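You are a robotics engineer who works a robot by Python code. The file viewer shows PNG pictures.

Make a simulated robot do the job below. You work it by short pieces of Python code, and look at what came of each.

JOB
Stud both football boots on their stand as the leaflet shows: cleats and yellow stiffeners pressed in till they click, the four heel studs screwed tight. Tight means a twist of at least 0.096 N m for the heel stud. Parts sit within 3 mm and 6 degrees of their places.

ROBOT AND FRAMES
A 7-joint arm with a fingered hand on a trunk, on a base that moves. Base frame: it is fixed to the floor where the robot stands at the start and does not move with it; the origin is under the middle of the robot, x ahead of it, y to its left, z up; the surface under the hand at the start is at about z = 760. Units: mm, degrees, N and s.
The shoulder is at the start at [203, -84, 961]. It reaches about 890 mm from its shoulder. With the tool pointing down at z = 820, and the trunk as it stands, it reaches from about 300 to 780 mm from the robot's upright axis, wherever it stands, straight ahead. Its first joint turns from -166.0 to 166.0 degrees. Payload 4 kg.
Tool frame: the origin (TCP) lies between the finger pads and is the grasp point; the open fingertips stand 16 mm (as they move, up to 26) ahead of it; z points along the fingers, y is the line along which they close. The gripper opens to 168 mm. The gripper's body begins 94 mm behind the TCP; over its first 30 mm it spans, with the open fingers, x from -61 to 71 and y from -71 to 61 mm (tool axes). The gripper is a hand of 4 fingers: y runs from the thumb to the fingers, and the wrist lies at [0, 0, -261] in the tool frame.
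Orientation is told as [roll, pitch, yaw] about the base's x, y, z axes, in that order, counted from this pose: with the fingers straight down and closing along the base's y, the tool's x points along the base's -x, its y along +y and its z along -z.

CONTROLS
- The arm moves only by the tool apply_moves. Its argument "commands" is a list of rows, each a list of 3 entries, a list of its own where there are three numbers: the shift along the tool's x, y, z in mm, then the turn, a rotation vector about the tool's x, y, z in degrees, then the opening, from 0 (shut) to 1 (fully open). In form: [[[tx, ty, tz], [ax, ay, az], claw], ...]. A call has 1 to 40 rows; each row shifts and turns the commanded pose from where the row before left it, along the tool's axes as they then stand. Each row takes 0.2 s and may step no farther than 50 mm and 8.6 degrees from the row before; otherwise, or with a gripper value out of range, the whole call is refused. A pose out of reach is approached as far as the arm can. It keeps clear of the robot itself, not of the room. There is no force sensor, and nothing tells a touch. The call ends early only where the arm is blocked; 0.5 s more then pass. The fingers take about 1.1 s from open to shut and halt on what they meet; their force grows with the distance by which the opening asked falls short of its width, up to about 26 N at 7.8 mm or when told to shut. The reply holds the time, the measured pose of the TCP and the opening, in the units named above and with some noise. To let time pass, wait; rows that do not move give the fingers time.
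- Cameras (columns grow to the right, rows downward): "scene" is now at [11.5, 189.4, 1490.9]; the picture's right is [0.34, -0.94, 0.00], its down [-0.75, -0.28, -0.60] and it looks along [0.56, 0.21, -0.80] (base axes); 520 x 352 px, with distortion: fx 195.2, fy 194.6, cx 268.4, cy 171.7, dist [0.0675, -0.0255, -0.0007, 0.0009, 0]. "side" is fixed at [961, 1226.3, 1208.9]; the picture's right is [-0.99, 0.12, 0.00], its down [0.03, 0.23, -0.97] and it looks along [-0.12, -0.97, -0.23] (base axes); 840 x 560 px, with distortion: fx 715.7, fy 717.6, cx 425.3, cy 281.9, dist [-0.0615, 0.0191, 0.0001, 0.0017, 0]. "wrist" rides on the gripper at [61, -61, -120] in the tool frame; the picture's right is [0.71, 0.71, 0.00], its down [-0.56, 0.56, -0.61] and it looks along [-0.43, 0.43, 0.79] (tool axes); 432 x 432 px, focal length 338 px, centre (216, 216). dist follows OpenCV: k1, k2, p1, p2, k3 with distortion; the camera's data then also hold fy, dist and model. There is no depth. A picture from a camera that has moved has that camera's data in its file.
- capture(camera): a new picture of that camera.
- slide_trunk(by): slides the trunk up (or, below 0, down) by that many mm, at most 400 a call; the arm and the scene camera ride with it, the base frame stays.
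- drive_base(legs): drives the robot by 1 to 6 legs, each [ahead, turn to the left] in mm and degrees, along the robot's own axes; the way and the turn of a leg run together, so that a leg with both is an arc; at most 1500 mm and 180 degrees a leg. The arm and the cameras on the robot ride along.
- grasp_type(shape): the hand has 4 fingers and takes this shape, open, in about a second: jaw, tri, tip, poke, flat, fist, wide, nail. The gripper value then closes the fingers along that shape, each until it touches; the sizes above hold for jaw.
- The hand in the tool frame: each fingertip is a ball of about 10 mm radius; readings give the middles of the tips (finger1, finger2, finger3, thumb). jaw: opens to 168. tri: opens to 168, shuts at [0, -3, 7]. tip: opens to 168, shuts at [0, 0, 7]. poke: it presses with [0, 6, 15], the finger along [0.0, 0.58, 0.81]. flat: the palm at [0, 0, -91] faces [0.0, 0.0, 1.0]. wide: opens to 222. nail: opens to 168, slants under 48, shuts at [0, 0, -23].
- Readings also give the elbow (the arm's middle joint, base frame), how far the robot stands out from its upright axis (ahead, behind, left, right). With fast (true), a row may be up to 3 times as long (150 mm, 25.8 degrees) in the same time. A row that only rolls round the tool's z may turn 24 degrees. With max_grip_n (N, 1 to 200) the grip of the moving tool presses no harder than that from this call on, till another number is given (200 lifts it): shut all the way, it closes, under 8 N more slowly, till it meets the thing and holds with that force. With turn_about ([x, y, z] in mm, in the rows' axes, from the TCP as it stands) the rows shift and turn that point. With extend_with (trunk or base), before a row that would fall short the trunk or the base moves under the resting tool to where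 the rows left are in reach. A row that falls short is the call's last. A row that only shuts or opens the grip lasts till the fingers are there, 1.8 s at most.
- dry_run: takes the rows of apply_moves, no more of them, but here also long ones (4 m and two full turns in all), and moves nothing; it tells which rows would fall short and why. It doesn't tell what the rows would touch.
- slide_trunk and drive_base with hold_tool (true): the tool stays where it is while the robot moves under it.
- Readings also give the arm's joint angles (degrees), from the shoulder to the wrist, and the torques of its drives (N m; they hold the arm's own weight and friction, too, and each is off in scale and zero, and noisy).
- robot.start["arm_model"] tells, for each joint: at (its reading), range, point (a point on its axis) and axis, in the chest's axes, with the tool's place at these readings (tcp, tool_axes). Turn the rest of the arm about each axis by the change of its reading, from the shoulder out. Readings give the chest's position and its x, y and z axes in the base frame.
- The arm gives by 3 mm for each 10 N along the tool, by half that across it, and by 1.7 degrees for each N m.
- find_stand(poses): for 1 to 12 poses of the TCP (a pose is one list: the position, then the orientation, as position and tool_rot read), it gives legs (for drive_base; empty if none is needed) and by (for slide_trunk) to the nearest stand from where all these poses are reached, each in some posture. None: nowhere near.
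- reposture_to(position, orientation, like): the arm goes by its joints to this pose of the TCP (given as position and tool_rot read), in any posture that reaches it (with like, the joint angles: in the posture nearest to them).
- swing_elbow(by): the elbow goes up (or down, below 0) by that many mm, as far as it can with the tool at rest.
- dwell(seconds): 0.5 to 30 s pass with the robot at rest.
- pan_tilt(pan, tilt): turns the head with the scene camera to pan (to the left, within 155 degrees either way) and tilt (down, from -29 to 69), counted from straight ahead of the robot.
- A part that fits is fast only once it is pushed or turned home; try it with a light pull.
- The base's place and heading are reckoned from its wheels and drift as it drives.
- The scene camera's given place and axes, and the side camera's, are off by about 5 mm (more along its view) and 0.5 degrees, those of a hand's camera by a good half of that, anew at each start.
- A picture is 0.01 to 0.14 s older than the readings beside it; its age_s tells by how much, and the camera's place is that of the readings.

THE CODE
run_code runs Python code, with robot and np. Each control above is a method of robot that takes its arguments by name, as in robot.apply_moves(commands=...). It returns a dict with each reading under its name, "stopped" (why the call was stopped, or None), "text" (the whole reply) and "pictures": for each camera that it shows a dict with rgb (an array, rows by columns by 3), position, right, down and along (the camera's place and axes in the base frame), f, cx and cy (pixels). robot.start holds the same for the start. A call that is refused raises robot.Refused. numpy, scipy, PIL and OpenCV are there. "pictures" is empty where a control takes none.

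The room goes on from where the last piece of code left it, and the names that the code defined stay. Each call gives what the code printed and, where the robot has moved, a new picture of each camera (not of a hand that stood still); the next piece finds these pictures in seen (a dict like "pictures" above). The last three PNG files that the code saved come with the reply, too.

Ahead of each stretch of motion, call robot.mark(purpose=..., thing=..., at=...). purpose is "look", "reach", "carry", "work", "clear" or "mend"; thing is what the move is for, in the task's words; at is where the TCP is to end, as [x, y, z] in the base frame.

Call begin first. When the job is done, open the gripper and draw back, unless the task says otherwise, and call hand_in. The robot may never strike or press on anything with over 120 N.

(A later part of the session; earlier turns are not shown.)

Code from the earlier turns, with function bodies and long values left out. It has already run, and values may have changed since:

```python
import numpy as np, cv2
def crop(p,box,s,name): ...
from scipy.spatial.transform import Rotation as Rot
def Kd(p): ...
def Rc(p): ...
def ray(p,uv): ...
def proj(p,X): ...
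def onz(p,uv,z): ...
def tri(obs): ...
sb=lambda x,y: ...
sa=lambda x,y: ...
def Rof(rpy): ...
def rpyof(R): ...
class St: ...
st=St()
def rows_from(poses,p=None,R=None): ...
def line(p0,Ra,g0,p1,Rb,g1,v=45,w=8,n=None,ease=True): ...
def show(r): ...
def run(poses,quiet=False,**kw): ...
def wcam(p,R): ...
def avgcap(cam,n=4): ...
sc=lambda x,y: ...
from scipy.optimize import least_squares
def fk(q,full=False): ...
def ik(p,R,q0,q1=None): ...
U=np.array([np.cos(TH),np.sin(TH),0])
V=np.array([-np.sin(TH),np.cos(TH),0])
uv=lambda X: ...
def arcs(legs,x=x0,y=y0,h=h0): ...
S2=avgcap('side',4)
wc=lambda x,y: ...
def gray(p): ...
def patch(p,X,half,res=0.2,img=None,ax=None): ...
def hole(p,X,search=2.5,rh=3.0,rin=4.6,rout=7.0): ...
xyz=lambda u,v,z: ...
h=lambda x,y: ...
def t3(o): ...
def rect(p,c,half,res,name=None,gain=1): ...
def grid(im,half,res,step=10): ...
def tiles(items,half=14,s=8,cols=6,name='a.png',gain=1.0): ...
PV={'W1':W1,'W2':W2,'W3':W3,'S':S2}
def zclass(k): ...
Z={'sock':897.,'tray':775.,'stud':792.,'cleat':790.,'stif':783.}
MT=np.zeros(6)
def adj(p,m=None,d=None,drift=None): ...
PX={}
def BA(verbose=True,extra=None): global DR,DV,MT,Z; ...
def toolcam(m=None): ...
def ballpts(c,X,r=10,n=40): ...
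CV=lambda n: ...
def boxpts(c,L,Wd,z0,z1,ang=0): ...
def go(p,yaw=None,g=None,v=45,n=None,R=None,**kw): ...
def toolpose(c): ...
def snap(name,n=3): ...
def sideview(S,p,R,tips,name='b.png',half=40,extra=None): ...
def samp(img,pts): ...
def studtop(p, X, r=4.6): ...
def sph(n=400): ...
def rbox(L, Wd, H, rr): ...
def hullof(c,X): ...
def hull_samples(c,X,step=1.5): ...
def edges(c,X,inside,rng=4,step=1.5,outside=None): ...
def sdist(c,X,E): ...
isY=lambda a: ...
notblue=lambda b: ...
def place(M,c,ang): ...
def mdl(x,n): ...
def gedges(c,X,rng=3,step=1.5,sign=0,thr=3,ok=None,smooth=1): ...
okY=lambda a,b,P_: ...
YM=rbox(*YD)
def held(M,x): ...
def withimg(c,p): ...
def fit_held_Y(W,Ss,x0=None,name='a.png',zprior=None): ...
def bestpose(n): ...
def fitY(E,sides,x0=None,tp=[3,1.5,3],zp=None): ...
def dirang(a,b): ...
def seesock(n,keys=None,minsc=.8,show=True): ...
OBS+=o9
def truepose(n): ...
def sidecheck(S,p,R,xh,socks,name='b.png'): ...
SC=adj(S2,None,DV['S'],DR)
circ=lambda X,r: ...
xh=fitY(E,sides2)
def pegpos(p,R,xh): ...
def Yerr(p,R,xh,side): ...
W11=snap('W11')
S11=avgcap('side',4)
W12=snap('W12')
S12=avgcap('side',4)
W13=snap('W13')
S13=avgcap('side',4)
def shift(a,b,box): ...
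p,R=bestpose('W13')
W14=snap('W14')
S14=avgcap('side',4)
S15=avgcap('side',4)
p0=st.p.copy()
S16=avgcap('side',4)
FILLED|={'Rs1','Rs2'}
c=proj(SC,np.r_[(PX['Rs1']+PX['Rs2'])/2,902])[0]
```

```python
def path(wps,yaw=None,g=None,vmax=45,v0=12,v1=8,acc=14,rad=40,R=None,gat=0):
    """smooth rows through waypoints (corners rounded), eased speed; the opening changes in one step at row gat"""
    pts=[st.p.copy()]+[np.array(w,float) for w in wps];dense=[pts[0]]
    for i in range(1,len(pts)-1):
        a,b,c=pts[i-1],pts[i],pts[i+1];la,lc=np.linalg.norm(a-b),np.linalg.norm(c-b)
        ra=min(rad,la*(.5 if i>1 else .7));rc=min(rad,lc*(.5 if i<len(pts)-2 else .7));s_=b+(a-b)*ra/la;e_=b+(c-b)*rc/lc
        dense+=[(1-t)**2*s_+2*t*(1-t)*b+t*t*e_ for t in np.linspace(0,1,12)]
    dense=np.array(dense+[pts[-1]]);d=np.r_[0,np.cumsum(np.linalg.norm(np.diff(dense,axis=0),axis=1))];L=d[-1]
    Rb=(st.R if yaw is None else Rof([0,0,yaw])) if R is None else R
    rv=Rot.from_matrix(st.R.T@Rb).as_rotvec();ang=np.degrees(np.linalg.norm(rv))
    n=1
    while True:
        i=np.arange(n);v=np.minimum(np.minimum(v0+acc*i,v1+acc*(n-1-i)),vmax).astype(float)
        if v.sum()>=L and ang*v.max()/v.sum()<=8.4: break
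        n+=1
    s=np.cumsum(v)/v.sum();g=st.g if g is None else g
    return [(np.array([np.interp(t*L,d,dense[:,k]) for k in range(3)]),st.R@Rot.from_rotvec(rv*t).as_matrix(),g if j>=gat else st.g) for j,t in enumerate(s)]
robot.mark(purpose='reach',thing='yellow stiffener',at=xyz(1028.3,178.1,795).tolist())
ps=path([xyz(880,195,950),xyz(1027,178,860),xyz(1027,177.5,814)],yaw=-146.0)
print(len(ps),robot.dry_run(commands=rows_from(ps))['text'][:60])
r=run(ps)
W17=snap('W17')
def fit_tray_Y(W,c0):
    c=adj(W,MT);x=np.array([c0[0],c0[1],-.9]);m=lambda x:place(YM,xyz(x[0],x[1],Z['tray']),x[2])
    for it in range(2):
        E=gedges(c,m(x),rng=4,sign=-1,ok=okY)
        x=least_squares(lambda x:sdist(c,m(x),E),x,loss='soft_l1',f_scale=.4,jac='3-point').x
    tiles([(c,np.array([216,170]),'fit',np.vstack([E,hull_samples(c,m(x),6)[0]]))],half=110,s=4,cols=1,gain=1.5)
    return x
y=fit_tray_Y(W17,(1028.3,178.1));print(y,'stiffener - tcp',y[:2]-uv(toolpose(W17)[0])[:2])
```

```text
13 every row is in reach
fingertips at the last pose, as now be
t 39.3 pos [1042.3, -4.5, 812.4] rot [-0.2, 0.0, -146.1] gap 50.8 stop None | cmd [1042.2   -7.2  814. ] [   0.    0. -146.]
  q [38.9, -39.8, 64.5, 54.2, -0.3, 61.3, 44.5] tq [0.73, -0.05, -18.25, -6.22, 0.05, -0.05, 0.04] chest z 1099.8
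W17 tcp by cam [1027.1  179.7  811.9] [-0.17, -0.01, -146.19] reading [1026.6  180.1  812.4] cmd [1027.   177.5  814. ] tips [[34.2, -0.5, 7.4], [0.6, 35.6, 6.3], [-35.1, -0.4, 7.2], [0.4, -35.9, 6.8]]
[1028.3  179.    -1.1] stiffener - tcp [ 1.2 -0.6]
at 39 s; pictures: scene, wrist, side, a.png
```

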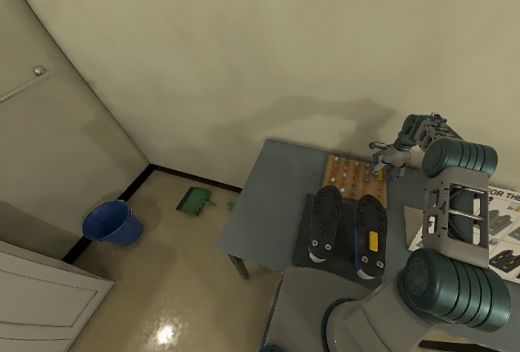

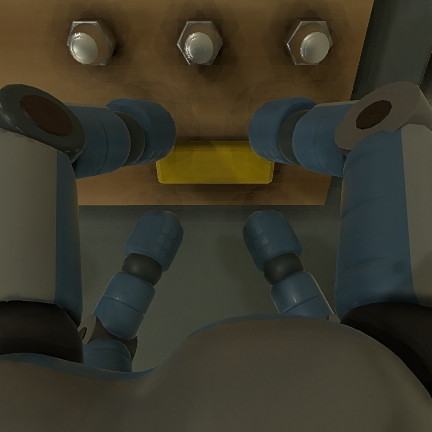

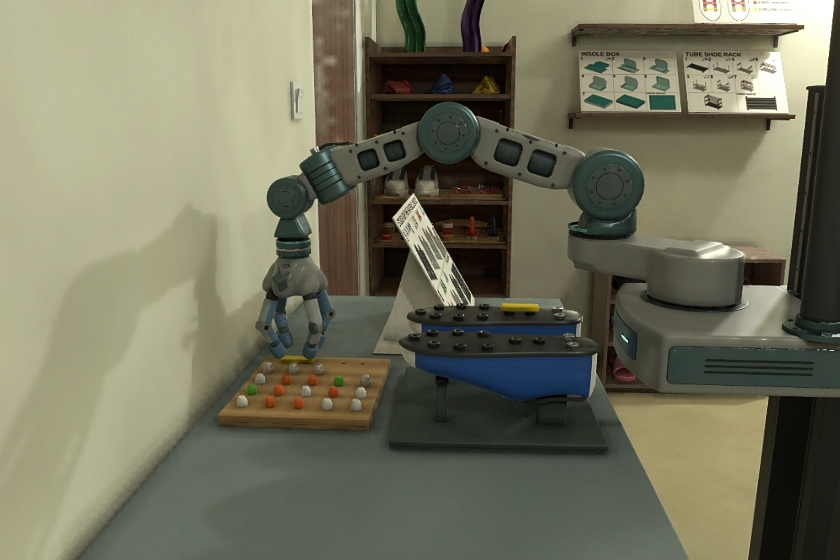

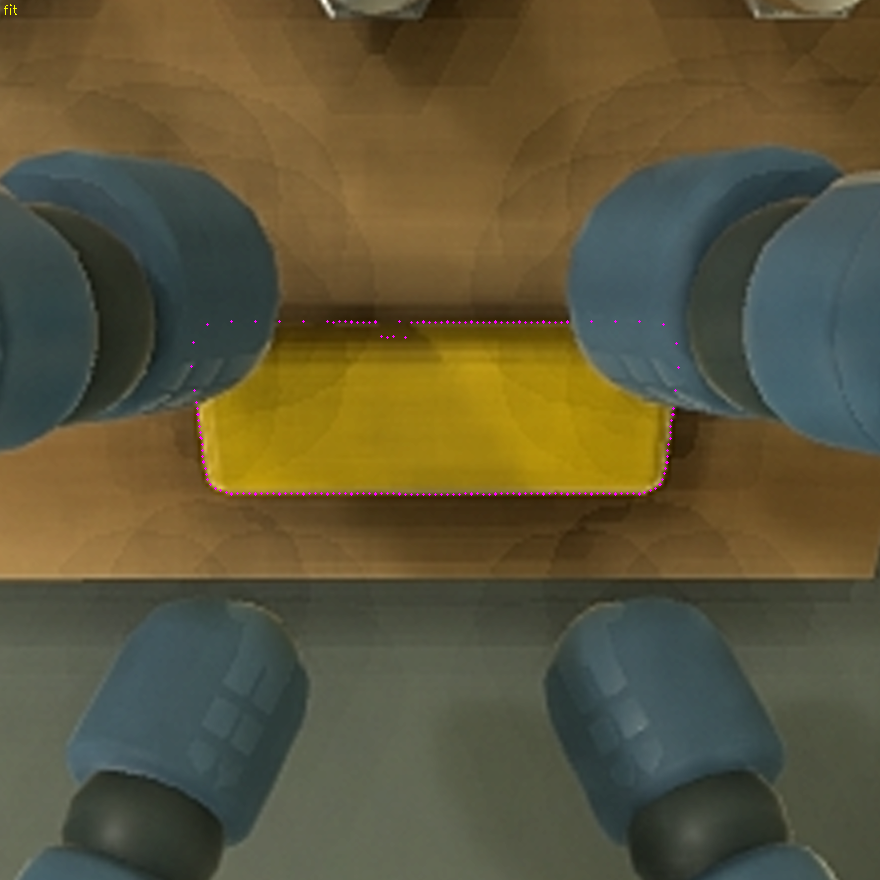

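```python
r=run(path([xyz(1028,177.3,795.7)],v0=8,v1=4,acc=4))
r=run([(st.p.copy(),st.R,0)],max_grip_n=15);print(r['fingertips'])
robot.mark(purpose='carry',thing='yellow stiffener',at=xyz(643.4,402,920).tolist())
p0=st.p.copy()
r=run([(p0+[0,0,dz],st.R,0) for dz in (4,10,18,32,55,75)])
W18=snap('W18');S18=avgcap('side',4)
p,R=bestpose('W18')
tiles([(W18,np.array([213,182]),'held',hull_samples(withimg(toolcam(),W18),held(YM,xh),6)[0])],half=75,s=7,cols=1,gain=2)
sidecheck(S18,p,R,xh,['Rs1'])
```

```text
t 40.4 pos [1043.0, -7.2, 795.2] rot [-0.1, 0.1, -146.1] gap 50.8 stop None | cmd [1043.2   -7.5  795.7] [   0.    0. -146.]
  q [38.2, -38.8, 66.8, 53.6, -0.2, 59.7, 44.2] tq [0.52, -0.2, -17.88, -5.92, 0.02, -0.04, 0.04] chest z 1099.8
t 41.2 pos [1043.8, -6.7, 795.1] rot [-0.2, 0.0, -146.1] gap 34.7 stop None | cmd [1043.2   -7.5  795.7] [   0.    0. -146.]
  q [38.2, -38.8, 66.7, 53.6, -0.3, 59.8, 44.2] tq [0.4, 0.83, -17.52, -6.2, 0.04, -0.1, 0.08] chest z 1099.8
[[28.1, -0.1, 6.6], [0.0, 28.1, 6.9], [-28.7, 0.0, 6.9], [-0.2, -27.4, 6.7]]
t 42.9 pos [1042.2, -6.1, 868.8] rot [-0.1, 0.1, -146.1] gap 24.7 stop None | cmd [1043.2   -7.5  870.7] [   0.    0. -146.]
  q [37.9, -38.5, 57.8, 55.2, -0.3, 67.0, 44.2] tq [-0.27, 0.64, -17.3, -6.96, 0.06, 0.1, 0.01] chest z 1099.8
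W18 tcp by cam [1028.3  179.6  869.1] [-0.15, 0.07, -146.17] reading [1026.8  178.6  868.8] cmd [1028.   177.3  870.7] tips [[10.3, -0.3, 0.2], [0.0, 10.4, 0.3], [-9.2, 0.3, 1.4], [0.1, -12.4, 2.3]]
at 44 s; pictures: scene, wrist, side, a.png, b.png
```

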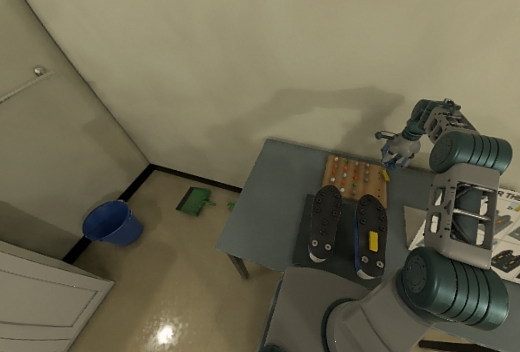

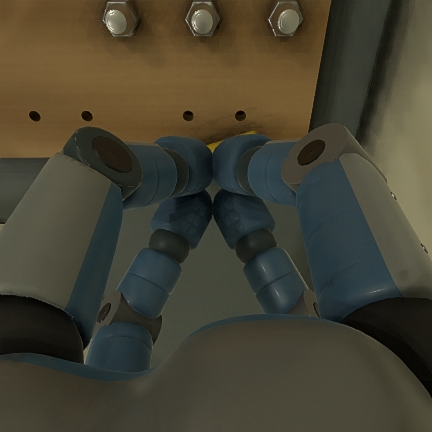

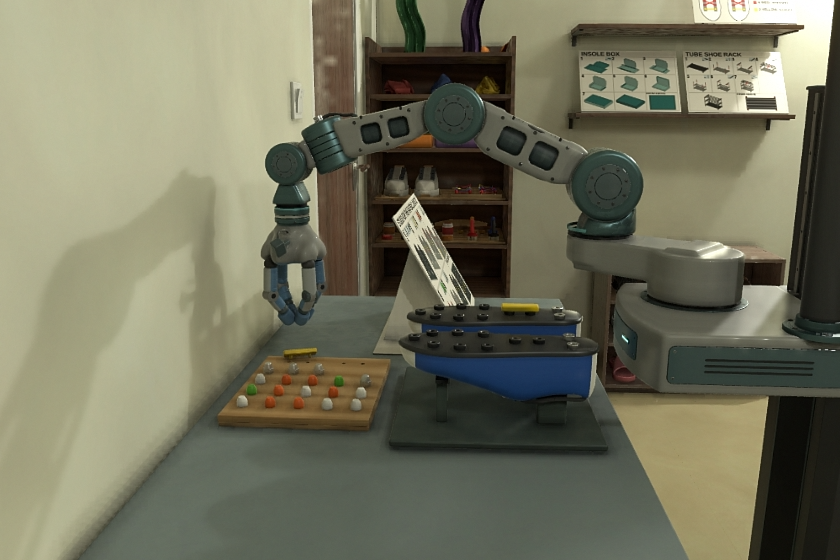

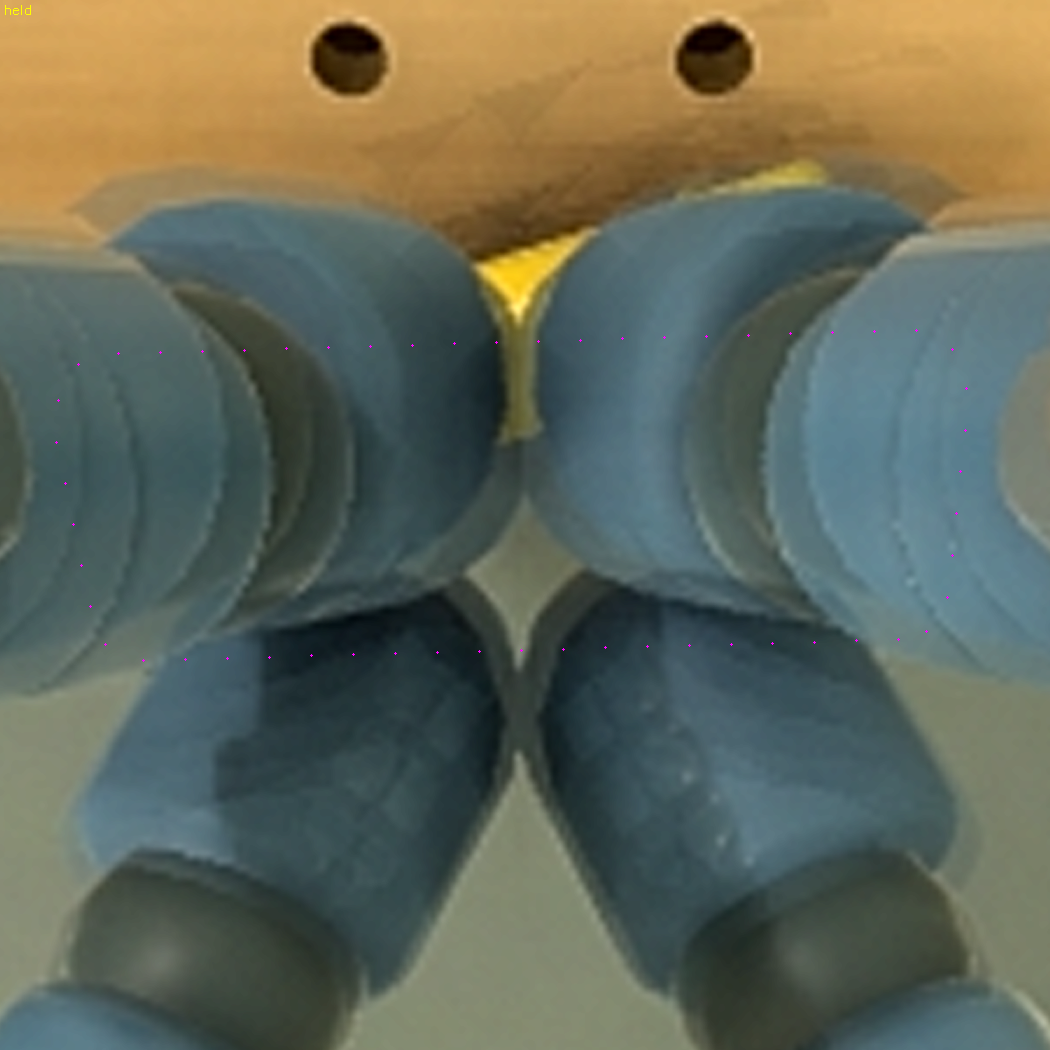

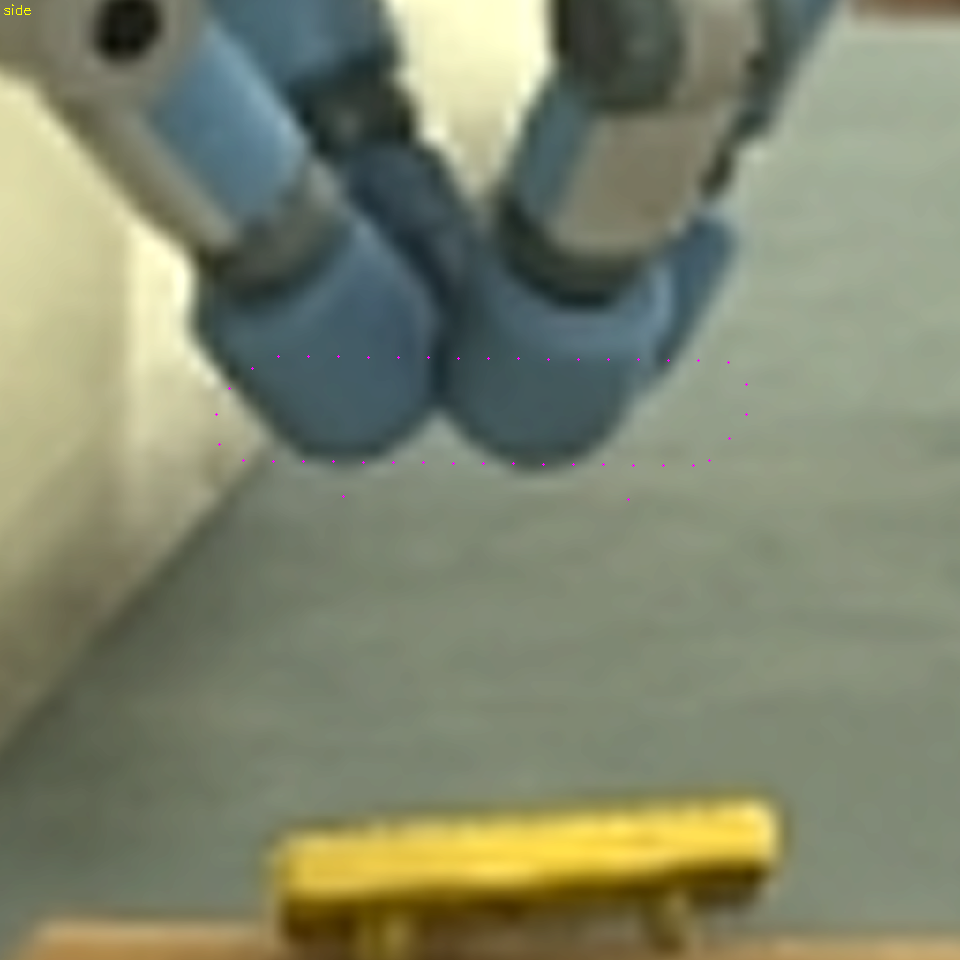

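```python
robot.mark(purpose='mend',thing='yellow stiffener',at=st.p.tolist())
r=run([(st.p.copy(),st.R,.5)])
W19=snap('W19');S19=avgcap('side',5);C19=avgcap('scene',4)
crop(np.clip(W19['rgb']*1.5,0,255).astype(np.uint8),(100,60,340,230),6,'a.png')
crop(np.clip(S19['rgb']*1.5,0,255).astype(np.uint8),(265,335,345,380),16,'b.png')
crop(np.clip(C19['rgb']*1.5,0,255).astype(np.uint8),(355,150,405,210),14,'c.png')
```

```text
t 44.6 pos [1042.3, -6.1, 868.6] rot [-0.1, 0.1, -146.1] gap 83.7 stop None | cmd [1043.2   -7.5  870.7] [   0.    0. -146.]
  q [37.9, -38.4, 57.9, 55.1, -0.3, 67.0, 44.2] tq [0.18, 0.29, -17.55, -6.79, -0.02, 0.02, 0.03] chest z 1099.8
W19 tcp by cam [1028.2  179.6  869.1] [-0.15, 0.08, -146.17] reading [1026.9  178.6  868.6] cmd [1028.   177.3  870.7] tips [[51.2, -0.8, 7.5], [-0.6, 50.7, 6.6], [-51.1, -0.4, 7.5], [1.0, -50.8, 7.2]]
at 45 s; pictures: scene, wrist, side, a.png, b.png, c.png
```

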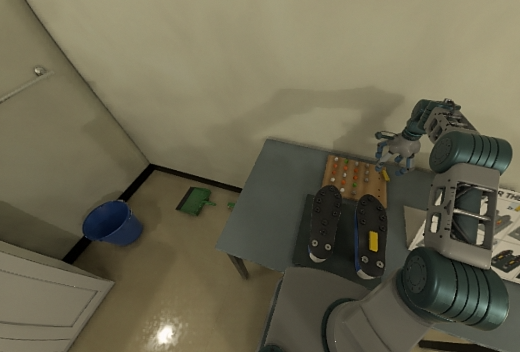

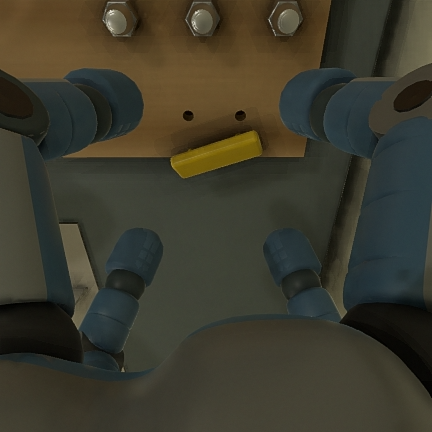

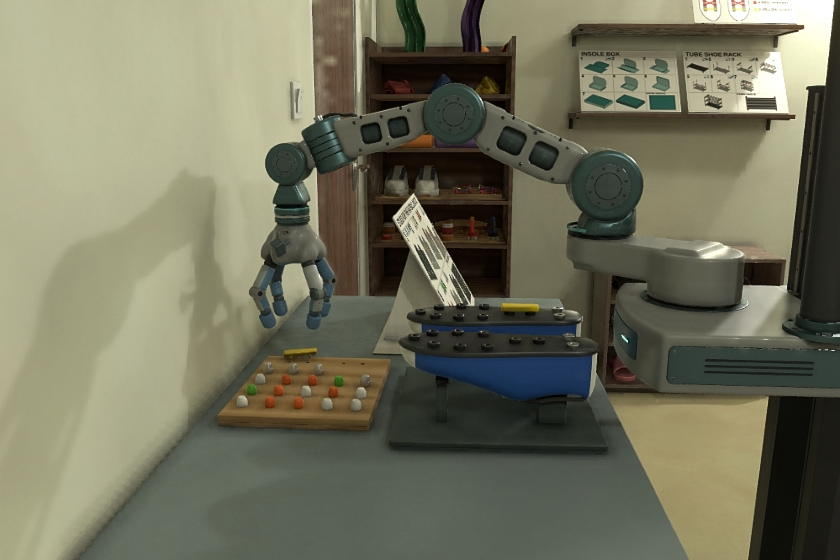

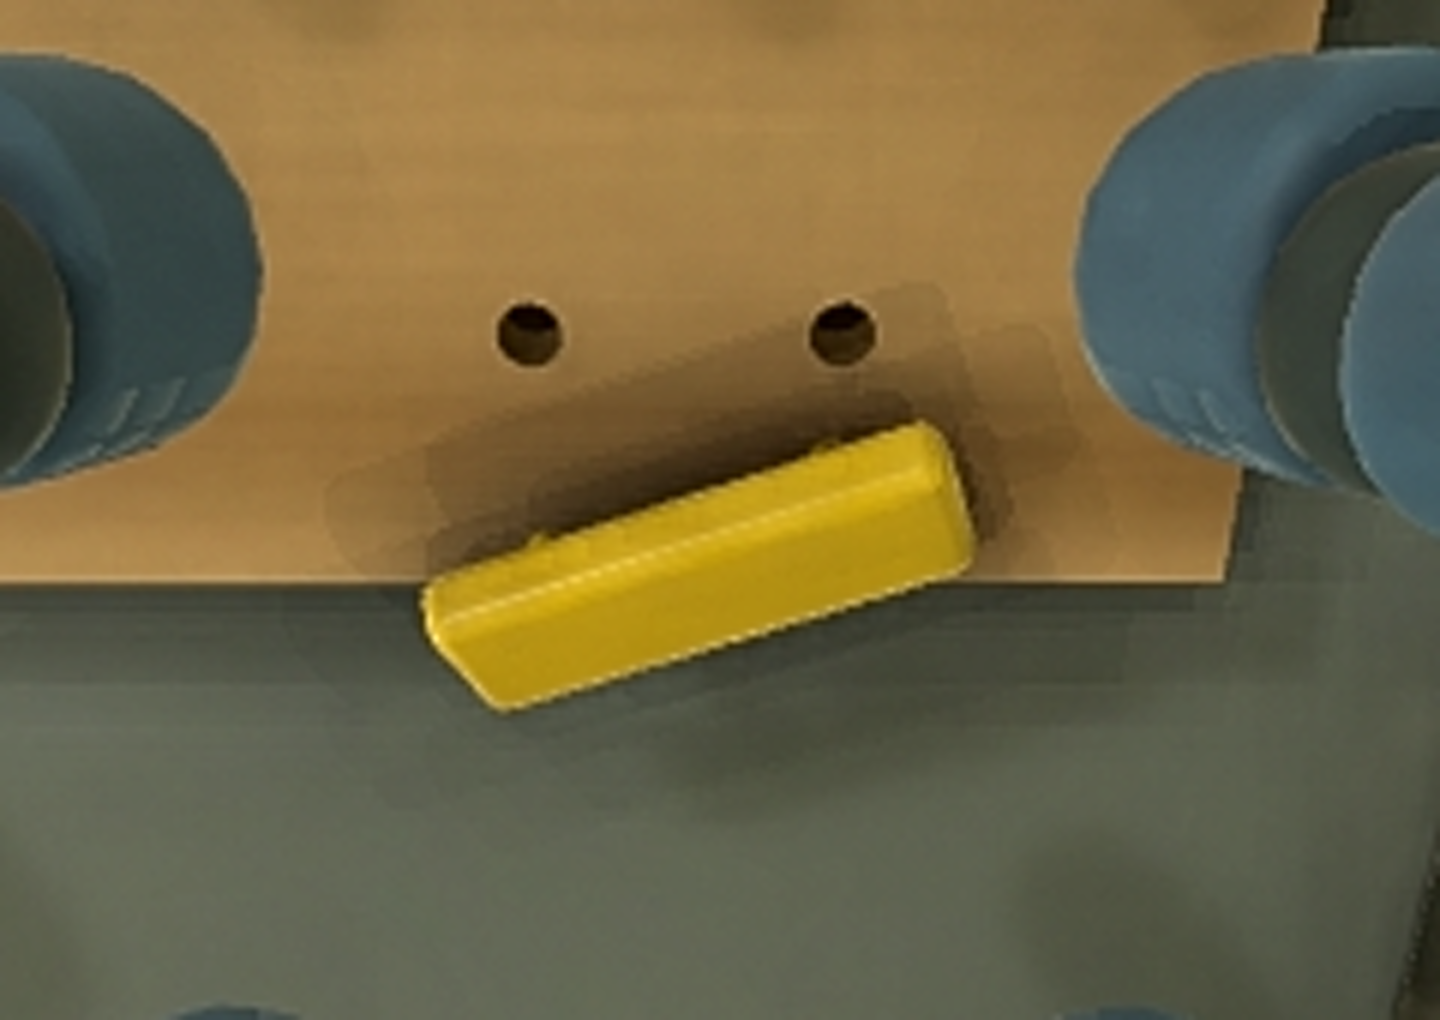

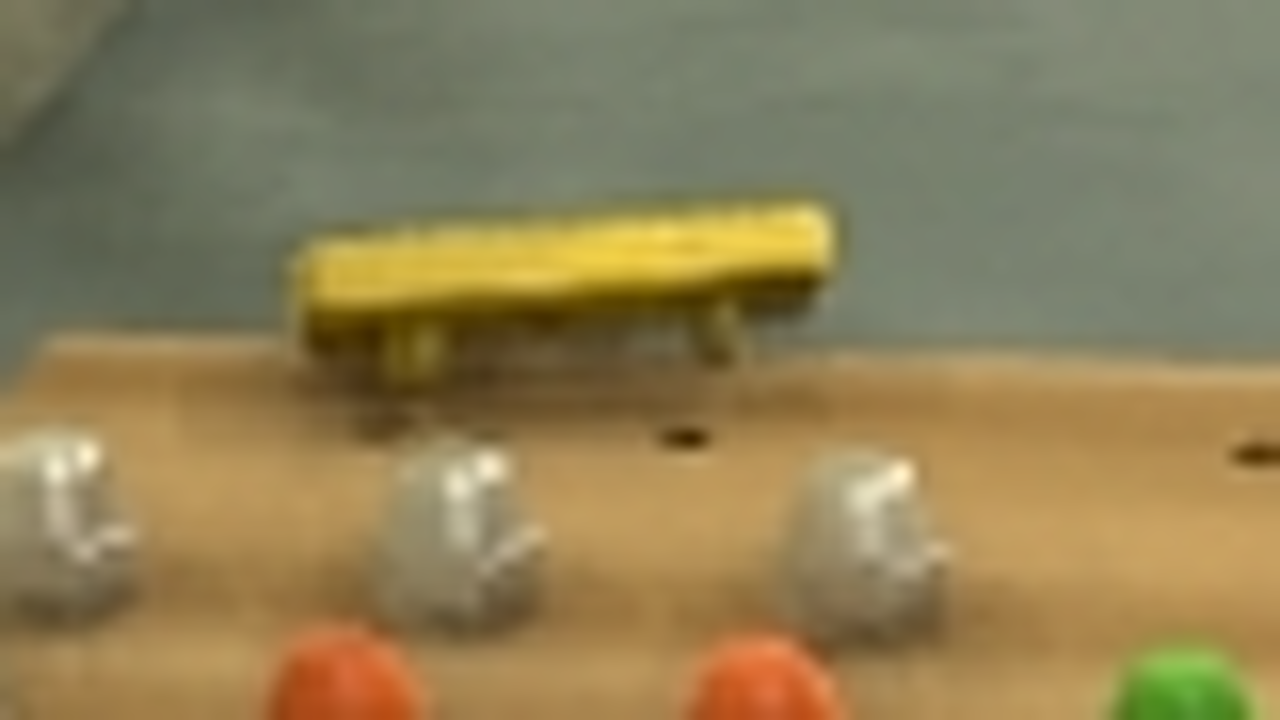

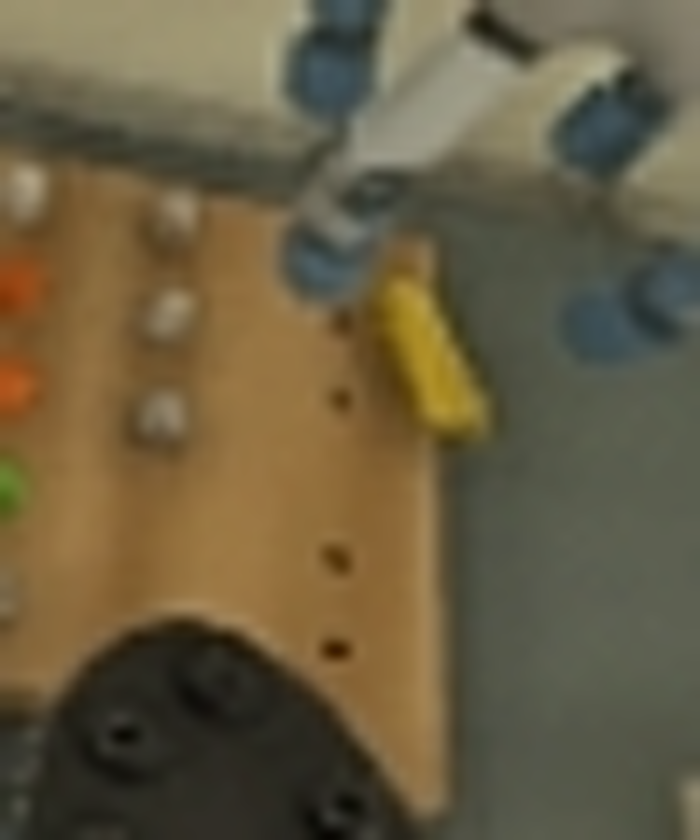

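```python
c=adj(W19,MT)
for k,u in (('cY1a',1011.3),('cY1b',1045.3)):
    px,s=hole(c,xyz(u,178.4,Z['tray']),rh=3.3,rout=5.5);print(k,uv(onz(c,px,Z['tray'])),round(s,2));OBS.append(('W19',k,px,.2))
UVW=np.array([U,V,[0,0,1.]]).T
def Rw_(yaw,pitch,roll): return UVW@Rot.from_euler('xyz',[roll,pitch,yaw],degrees=True).as_matrix()
def wY(M,x): return (M-[0,0,4.5])@Rw_(*x[3:6]).T+xyz(*x[:3])
x=np.array([1028,155,788,23,0,35.])
Ew=np.array([(424,605),(440,578),(640,510),(915,421),(940,432),(962,490),(973,545),(962,570),(740,643),(510,711),(490,703),(440,645)])/6+[100-.42,60-.42]
Es=np.array([(297,290),(315,240),(560,217),(810,200),(835,240),(810,305),(600,322),(320,350)])/16+[265-.47,335-.47]
pw=np.array([(540,535),(828,441)])/6+[100-.42,60-.42]; ps_=np.array([(410,385),(722,365)])/16+[265-.47,335-.47]
def pegm(L,s): return np.array([[s*17+2.2*np.cos(a),2.2*np.sin(a),z] for a in np.linspace(0,6.28,24) for z in (-L,0)])
def f(y):
    L=y[6];e=[sdist(c,wY(YM,y),Ew)/.3,sdist(withimg(SC,S19),wY(YM,y),Es)/.5]
    for i,s in enumerate((-1,1)):
        e+=[sdist(c,wY(pegm(L,s),y),pw[i:i+1])/.5,sdist(SC,wY(pegm(L,s),y),ps_[1-i:2-i])/.5,[(wY(pegm(L,s),y)[:,2].min()-Z['tray'])/.3]]
    e.append([(wY(YM,y)[:,2].min()-Z['tray'])/1.0])
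    return np.concatenate(e)
s=least_squares(f,np.r_[x,7],loss='soft_l1',jac='3-point');xf=s.x;print(xf,s.fun.round(1))
tiles([(c,np.array([216,152]),'w',np.vstack([hull_samples(c,wY(m,xf),2)[0] for m in (YM,pegm(xf[6],1),pegm(xf[6],-1))]))],half=60,s=8,cols=1,gain=1.5)
cs=withimg(SC,S19);tiles([(cs,np.array([300,352]),'s',np.vstack([hull_samples(cs,wY(m,xf),1)[0] for m in (YM,pegm(xf[6],1),pegm(xf[6],-1))]))],half=24,s=18,cols=1,gain=1.5,name='b.png')
print('end centres',[uv(q) for q in wY(np.array([[30,0,4.5],[-30,0,4.5]]),xf)])
```

```text
cY1a [1011.8  179.8  776.8] 0.96
cY1b [1045.6  179.2  776.8] 0.92
[1030.   155.9  786.8   18.7   -0.3   31.1    5.7] [ 0.2 -0.5  0.3  0.   0.1  0.3 -2.2 -0.5  0.9 -0.5  0.  -1.2 -0.   1.5
  1.7  1.6  0.6 -0.8 -2.  -1.2 -0.1 -0.1  0.2 -0.5 -0.8  0.7  1.5]
end centres [array([1058.5,  165.5,  787. ]), array([1001.6,  146.3,  786.7])]
at 45 s; pictures: a.png, b.png
```

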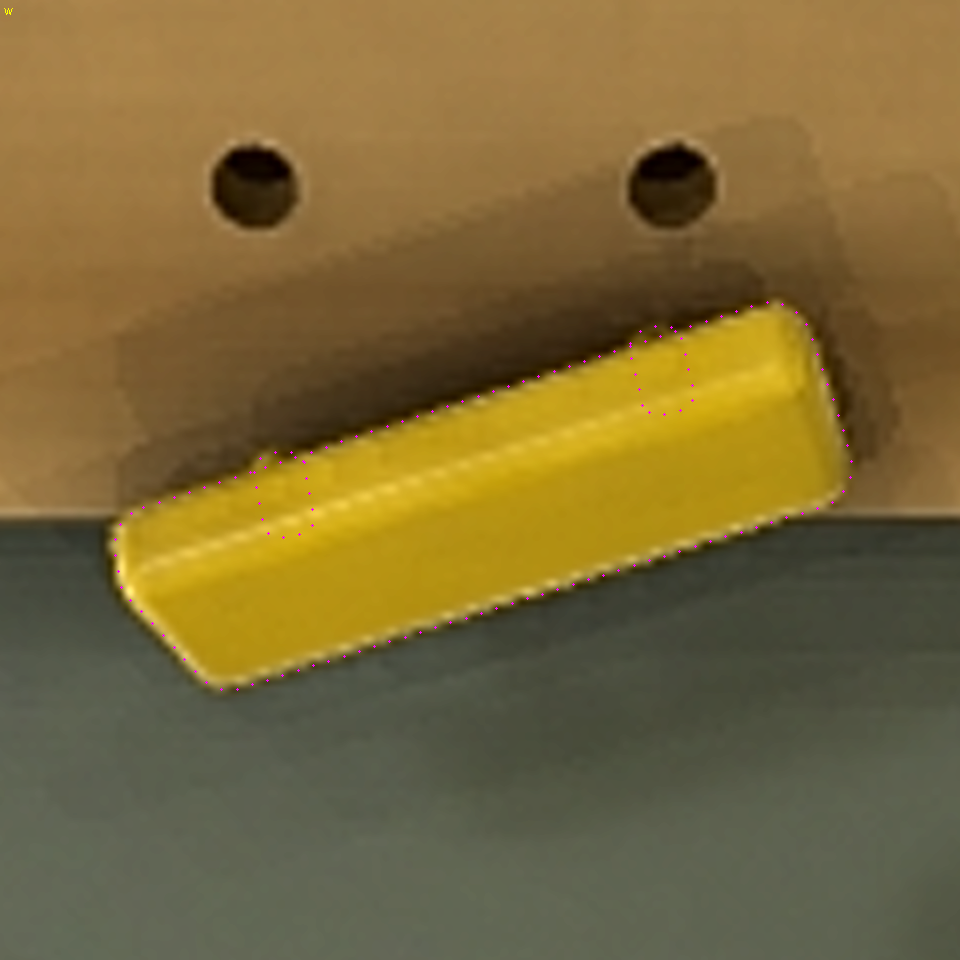

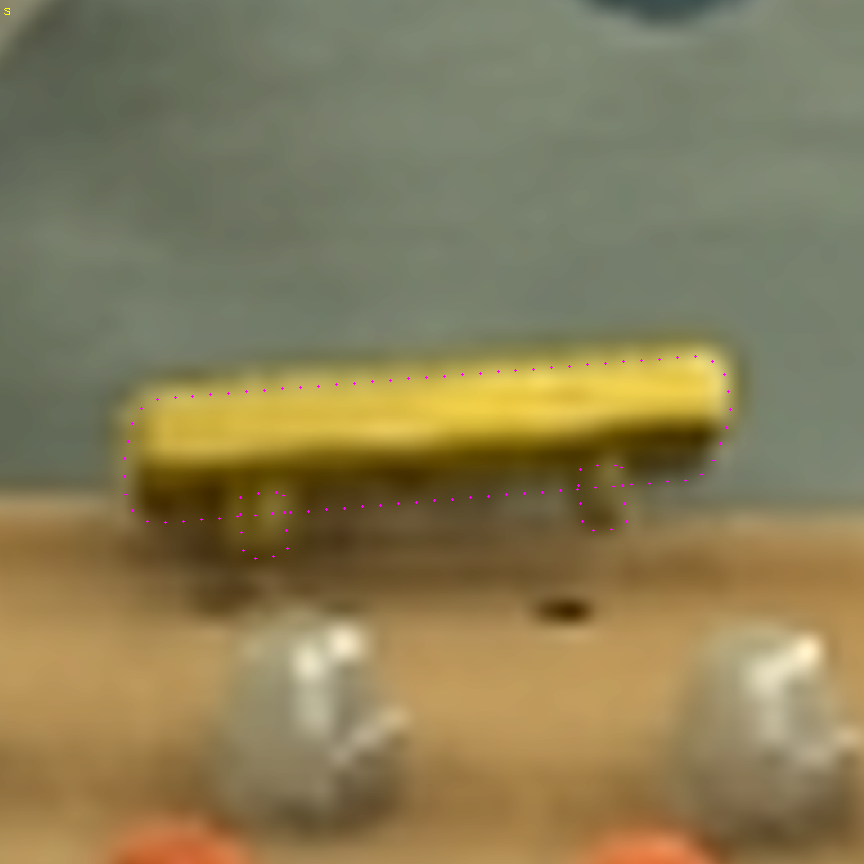

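```python
robot.mark(purpose='mend',thing='yellow stiffener',at=xyz(1029,159,795).tolist())
ps=path([xyz(990,168,875)],yaw=-81.5,v0=5,v1=5,acc=3)
print(len(ps),robot.dry_run(commands=rows_from(ps))['text'][:60])
r=run(ps)
r=robot.grasp_type(shape='tip');st.last=r;st.g=1;show(r);print(r['fingertips'])
W20=snap('W20')
```

```text
14 every row is in reach
fingertips at the last pose, as now be
t 47.9 pos [1005.7, -9.8, 875.2] rot [0.1, 0.0, -81.6] gap 84.1 stop None | cmd [1004.1  -10.   875. ] [  0.    0.  -81.5]
  q [50.0, -52.3, 53.8, 61.3, 0.2, 64.8, -19.3] tq [-0.19, 0.52, -16.86, -6.86, -0.1, 0.15, 0.03] chest z 1097.8
t 48.8 pos [1005.6, -9.7, 875.2] rot [0.1, 0.0, -81.6] gap 166.7 stop None | cmd [1004.1  -10.   875. ] [  0.    0.  -81.5]
  q [50.0, -52.3, 53.8, 61.3, 0.2, 64.8, -19.2] tq [0.18, 0.23, -17.09, -6.57, 0.0, 0.01, 0.04] chest z 1097.8
[[119.3, -0.8, -7.8], [0.3, 92.5, 7.3], [-120.2, 0.4, -8.5], [0.3, -93.0, 7.1]]
W20 tcp by cam [991.6 167.5 876. ] [0.08, -0.21, -81.47] reading [991.4 168.5 875.2] cmd [990. 168. 875.] tips [[119.3, -0.8, -7.8], [0.3, 92.5, 7.3], [-120.2, 0.4, -8.5], [0.3, -93.0, 7.1]]
at 49 s; pictures: scene, wrist, side
```

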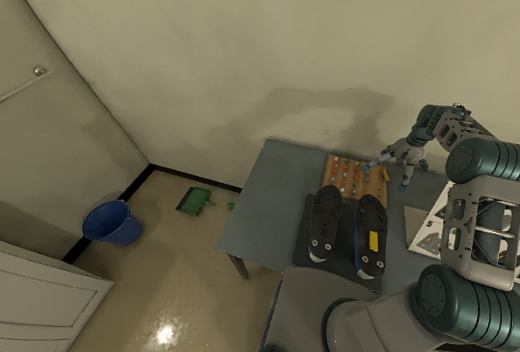

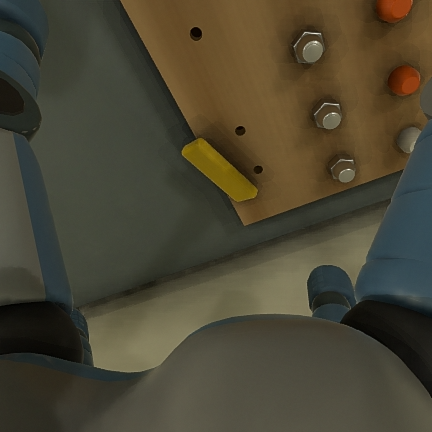

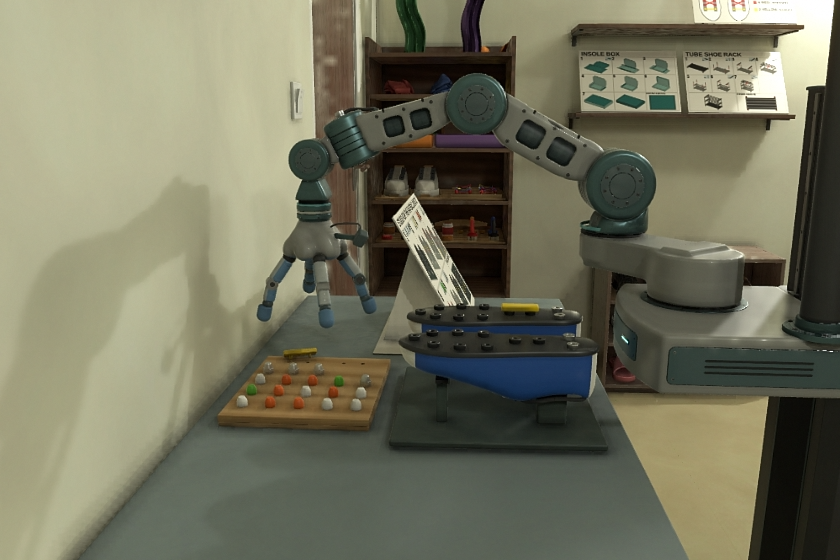

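```python
PX['cY1a']=xyz(1011.5,178.5,0)[:2];PX['cY1b']=xyz(1045.4,178,0)[:2]
OBS+=seesock('W20',['cY1a','cY1b','cY2b'])
PV['W19']=W19
BA(verbose=False);SC=adj(S2,None,DV['S'],DR)
print({n:DV[n].round(2).tolist() for n in ('W19','W20')})
c19,c20=CV('W19'),CV('W20')
for it in range(2):
    E19=gedges(c19,wY(YM,xf),rng=3,sign=-1,ok=okY,step=1);E20=gedges(c20,wY(YM,xf),rng=3,sign=0,ok=okY,step=1)
    s=least_squares(lambda y:np.r_[sdist(c19,wY(YM,y),E19)/.4,sdist(c20,wY(YM,y),E20)/.4,sdist(SC,wY(YM,y),Es)/.5],xf[:6],loss='soft_l1',jac='3-point');xf=np.r_[s.x,6]
print(xf,np.std(s.fun),Z['tray'],'lowest',wY(YM,xf)[:,2].min(),wY(pegm(6,1),xf)[:,2].min())
tiles([(c,proj(c,xyz(*xf[:3]))[0],'w',hull_samples(c,wY(YM,xf),2)[0]) for c in (c19,c20)],half=55,s=7,cols=2,gain=1.5)
```

```text
W20 cY1a 0.94 px [239.8 130.4] off uv [0.94, -0.94]
   W20 cY1b 0.9 px [257.6 169.2] off uv [1.15, -1.01]
   W20 cY2b 0.95 px [195.5  33.3] off uv [0.92, 0.0]
mount [-0.37, 3.43, -0.84, -0.15, -0.02, 0.06] +- [0.63, 0.65, 2.77, 0.11, 0.1, 0.13] drift [0.84, -2.0, -0.27]
{'sock': 896.8, 'tray': 776.5, 'stud': 793.5, 'cleat': 790.3} [2.8 2.9 2.9 2.9]
{'W19': [-0.11, -0.85, 0.34, -0.11, 0.02, 0.01], 'W20': [-0.16, 0.2, -0.11, 0.03, 0.03, 0.03]}
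[1030.3  154.4  786.7   18.4   -0.5   31.3    6. ] 0.5956545308475378 776.5362508463062 lowest 778.0461437371378 776.7010423970061
at 49 s; pictures: a.png
```

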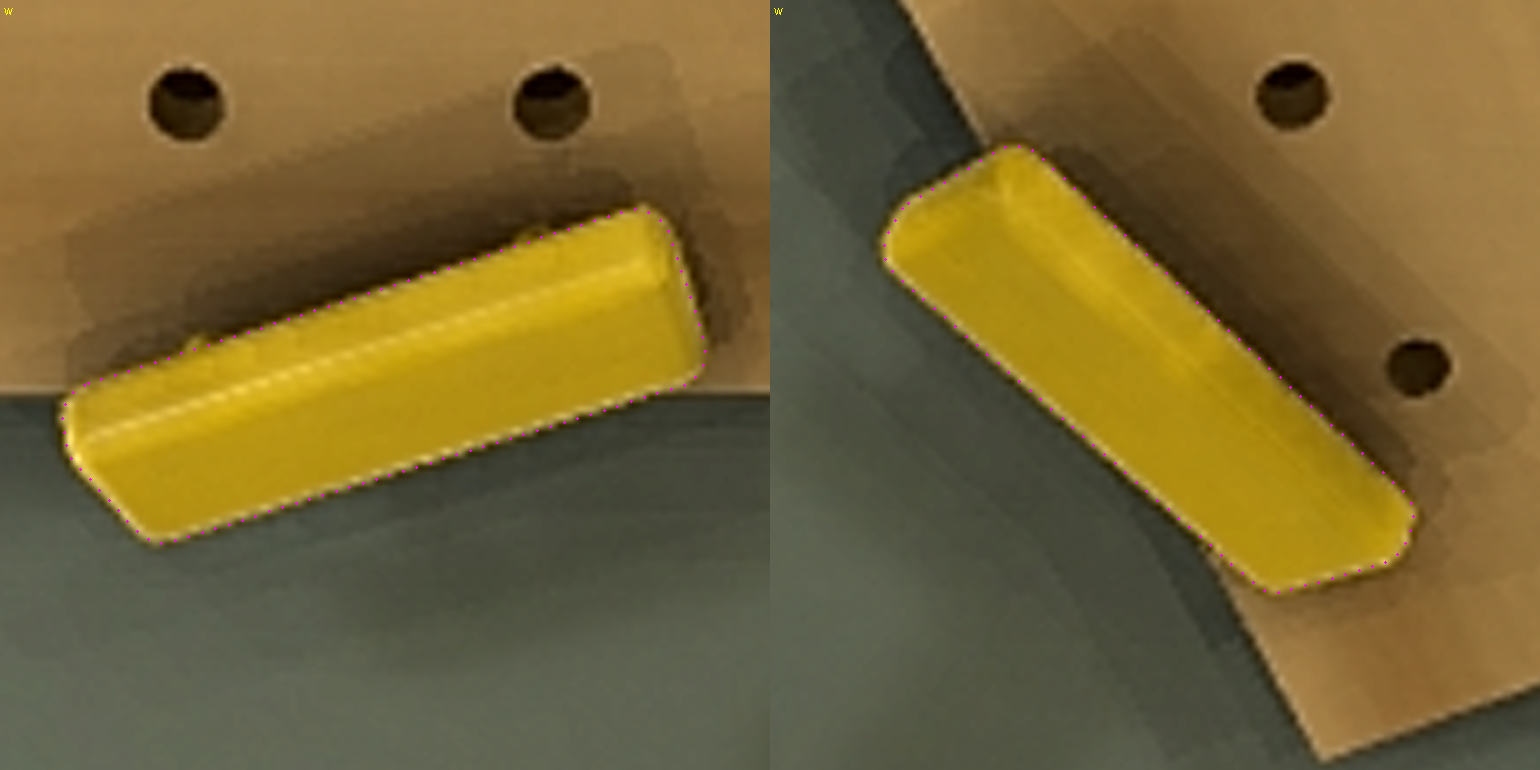

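```python
MTIP=np.array([[0,1,0],[1,0,0],[0,0,-1.]])
Rg=Rw_(xf[3],0,10)@MTIP
gp=wY(np.array([[0,3,4.5]]),xf)[0]-7*Rg[:,2];print(uv(gp),rpyof(Rg))
ps=path([gp+[0,0,45],gp+[0,0,15]],R=Rg,g=.44,v0=8,v1=6,acc=8,vmax=22)
print(len(ps),robot.dry_run(commands=rows_from(ps))['text'][:60])
r=run(ps)
W21=snap('W21');S21=avgcap('side',3)
c=adj(W21,MT);x=xf[:6].copy()
for it in range(2):
    E_=gedges(c,wY(YM,x),rng=4,sign=0,ok=okY,step=1)
    x[:2]=least_squares(lambda y:sdist(c,wY(YM,np.r_[y,x[2:]]),E_),x[:2],loss='soft_l1',f_scale=.4,jac='3-point').x
p,R=toolpose(W21);print('seen at',x,'grip point in tool',R.T@(wY(np.array([[0,3,4.5]]),x)[0]-p),'lateral err (uv)',uv(wY(np.array([[0,3,4.5]]),x)[0]-(p+7*R[:,2])))
tiles([(c,np.array([216,190]),'w',hull_samples(c,wY(YM,x),3)[0])],half=130,s=3,cols=1,gain=1.5)
```

```text
[1029.8  155.7  795.1] [  0.   10.  -81.8]
6 every row is in reach
fingertips at the last pose, as now be
t 50.6 pos [1041.3, -27.9, 808.5] rot [-0.3, 10.1, -81.9] gap 73.0 stop None | cmd [1041.1  -29.2  810.1] [  0.   10.  -81.8]
  q [30.6, -19.1, 72.3, 41.3, -25.5, 70.2, -8.8] tq [0.32, -0.39, -18.48, -6.15, -0.21, 0.03, 0.05] chest z 1097.8
W21 tcp by cam [1029.3  156.8  809.3] [-0.21, 10.1, -81.83] reading [1029.8  156.9  808.5] cmd [1029.8  155.7  810.1] tips [[124.1, -0.3, -12.6], [0.4, 45.5, 5.8], [-123.9, -0.2, -11.6], [-0.2, -47.6, 5.8]]
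seen at [1030.3  155.3  786.7   18.4   -0.5   31.3] grip point in tool [-2.9  0.6 20.9] lateral err (uv) [  0.6  -0.2 -14.2]
at 51 s; pictures: scene, wrist, side, a.png
```

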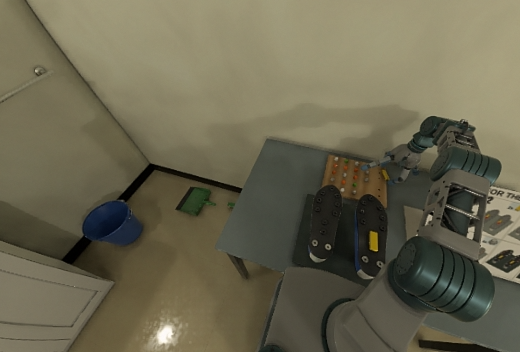

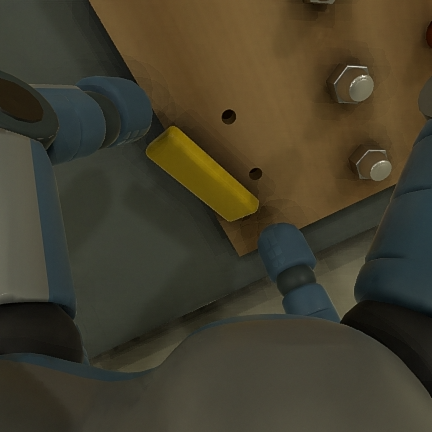

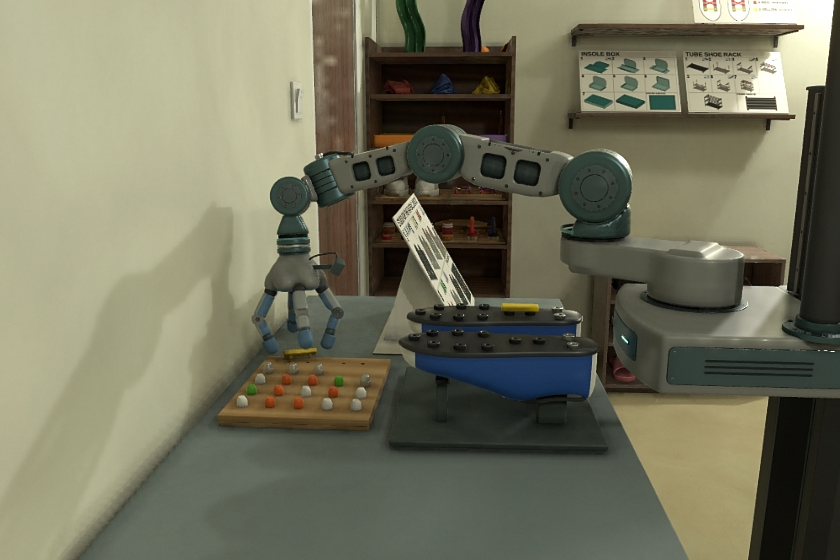

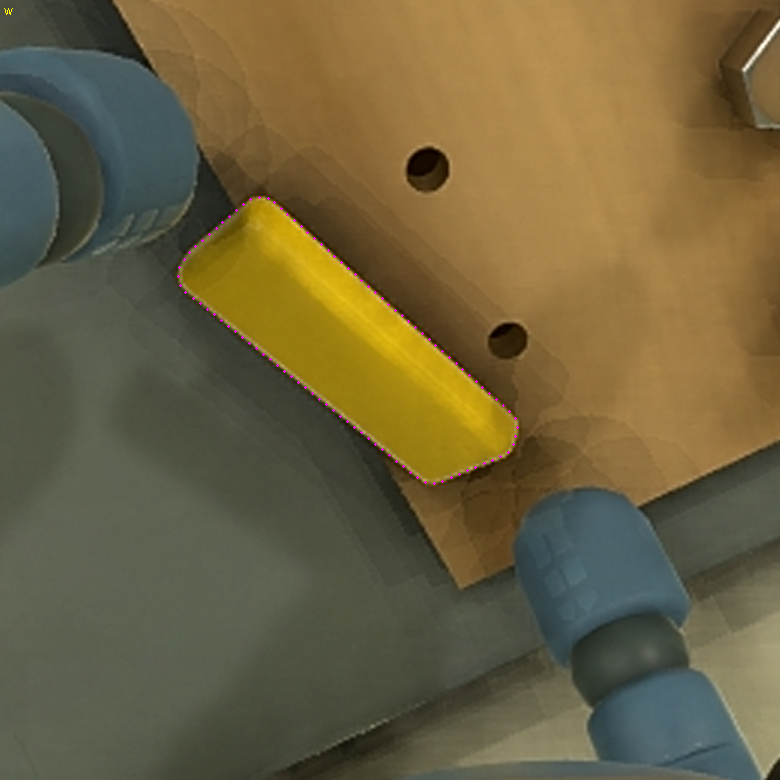

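```python
tgt=gp+1.2*Rg[:,1];tgt[2]=794.6
r=run(path([tgt],v0=7,v1=3,acc=4));print(r['fingertips'])
r=run([(st.p.copy(),st.R,0)]*4,max_grip_n=9);print(r['fingertips'])
W22=snap('W22')
p0=st.p.copy()
r=run([(p0+[0,0,dz],st.R,0) for dz in (2,5,7)])
W23=snap('W23');S23=avgcap('side',3)
tiles([(w,np.array([216,190]),'w',hull_samples(adj(w,MT),wY(YM,x),3)[0]) for w in (W22,W23)],half=100,s=4,cols=2,gain=1.5)
crop(np.clip(S23['rgb']*1.5,0,255).astype(np.uint8),(255,320,345,380),12,'b.png')
```

```text
t 51.6 pos [1044.0, -28.9, 795.6] rot [0.1, 10.1, -81.7] gap 72.9 stop None | cmd [1042.3  -29.   794.6] [  0.   10.  -81.8]
  q [29.4, -17.5, 74.6, 39.5, -25.0, 69.6, -9.9] tq [1.14, 0.31, -17.1, -5.58, 0.14, -0.03, 0.09] chest z 1097.9
[[123.6, -0.1, -13.6], [0.4, 45.5, 5.8], [-124.3, 0.7, -12.8], [0.0, -45.6, 6.9]]
t 53.9 pos [1043.3, -28.6, 795.1] rot [0.2, 10.0, -81.7] gap 57.4 stop None | cmd [1042.3  -29.   794.6] [  0.   10.  -81.8]
  q [29.5, -17.7, 74.5, 39.6, -24.8, 69.4, -9.9] tq [0.49, 0.47, -16.64, -5.52, -0.13, 0.41, 0.07] chest z 1097.8
[[107.3, 0.2, -0.1], [0.3, 40.0, 5.6], [-106.4, -0.6, 0.8], [0.4, -34.3, 5.6]]
W22 tcp by cam [1033.3  155.9  795.9] [0.26, 9.96, -81.62] reading [1031.9  156.6  795.1] cmd [1031.   156.   794.6] tips [[107.3, 0.2, -0.1], [0.3, 40.0, 5.6], [-106.4, -0.6, 0.8], [0.4, -34.3, 5.6]]
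t 55.1 pos [1042.5, -31.4, 801.7] rot [-0.1, 10.1, -81.8] gap 56.9 stop None | cmd [1042.3  -29.   801.6] [  0.   10.  -81.8]
  q [29.3, -17.4, 73.8, 39.9, -25.3, 70.1, -9.5] tq [0.33, 0.35, -18.33, -6.29, -0.27, 0.09, 0.05] chest z 1097.8
W23 tcp by cam [1031.6  155.1  801.4] [-0.12, 10.11, -81.77] reading [1031.6  153.7  801.7] cmd [1031.   156.   801.6] tips [[97.7, 0.5, 5.3], [0.3, 40.0, 5.6], [-100.9, -0.4, 4.1], [0.4, -34.3, 5.6]]
at 55 s; pictures: scene, wrist, side, a.png, b.png
```

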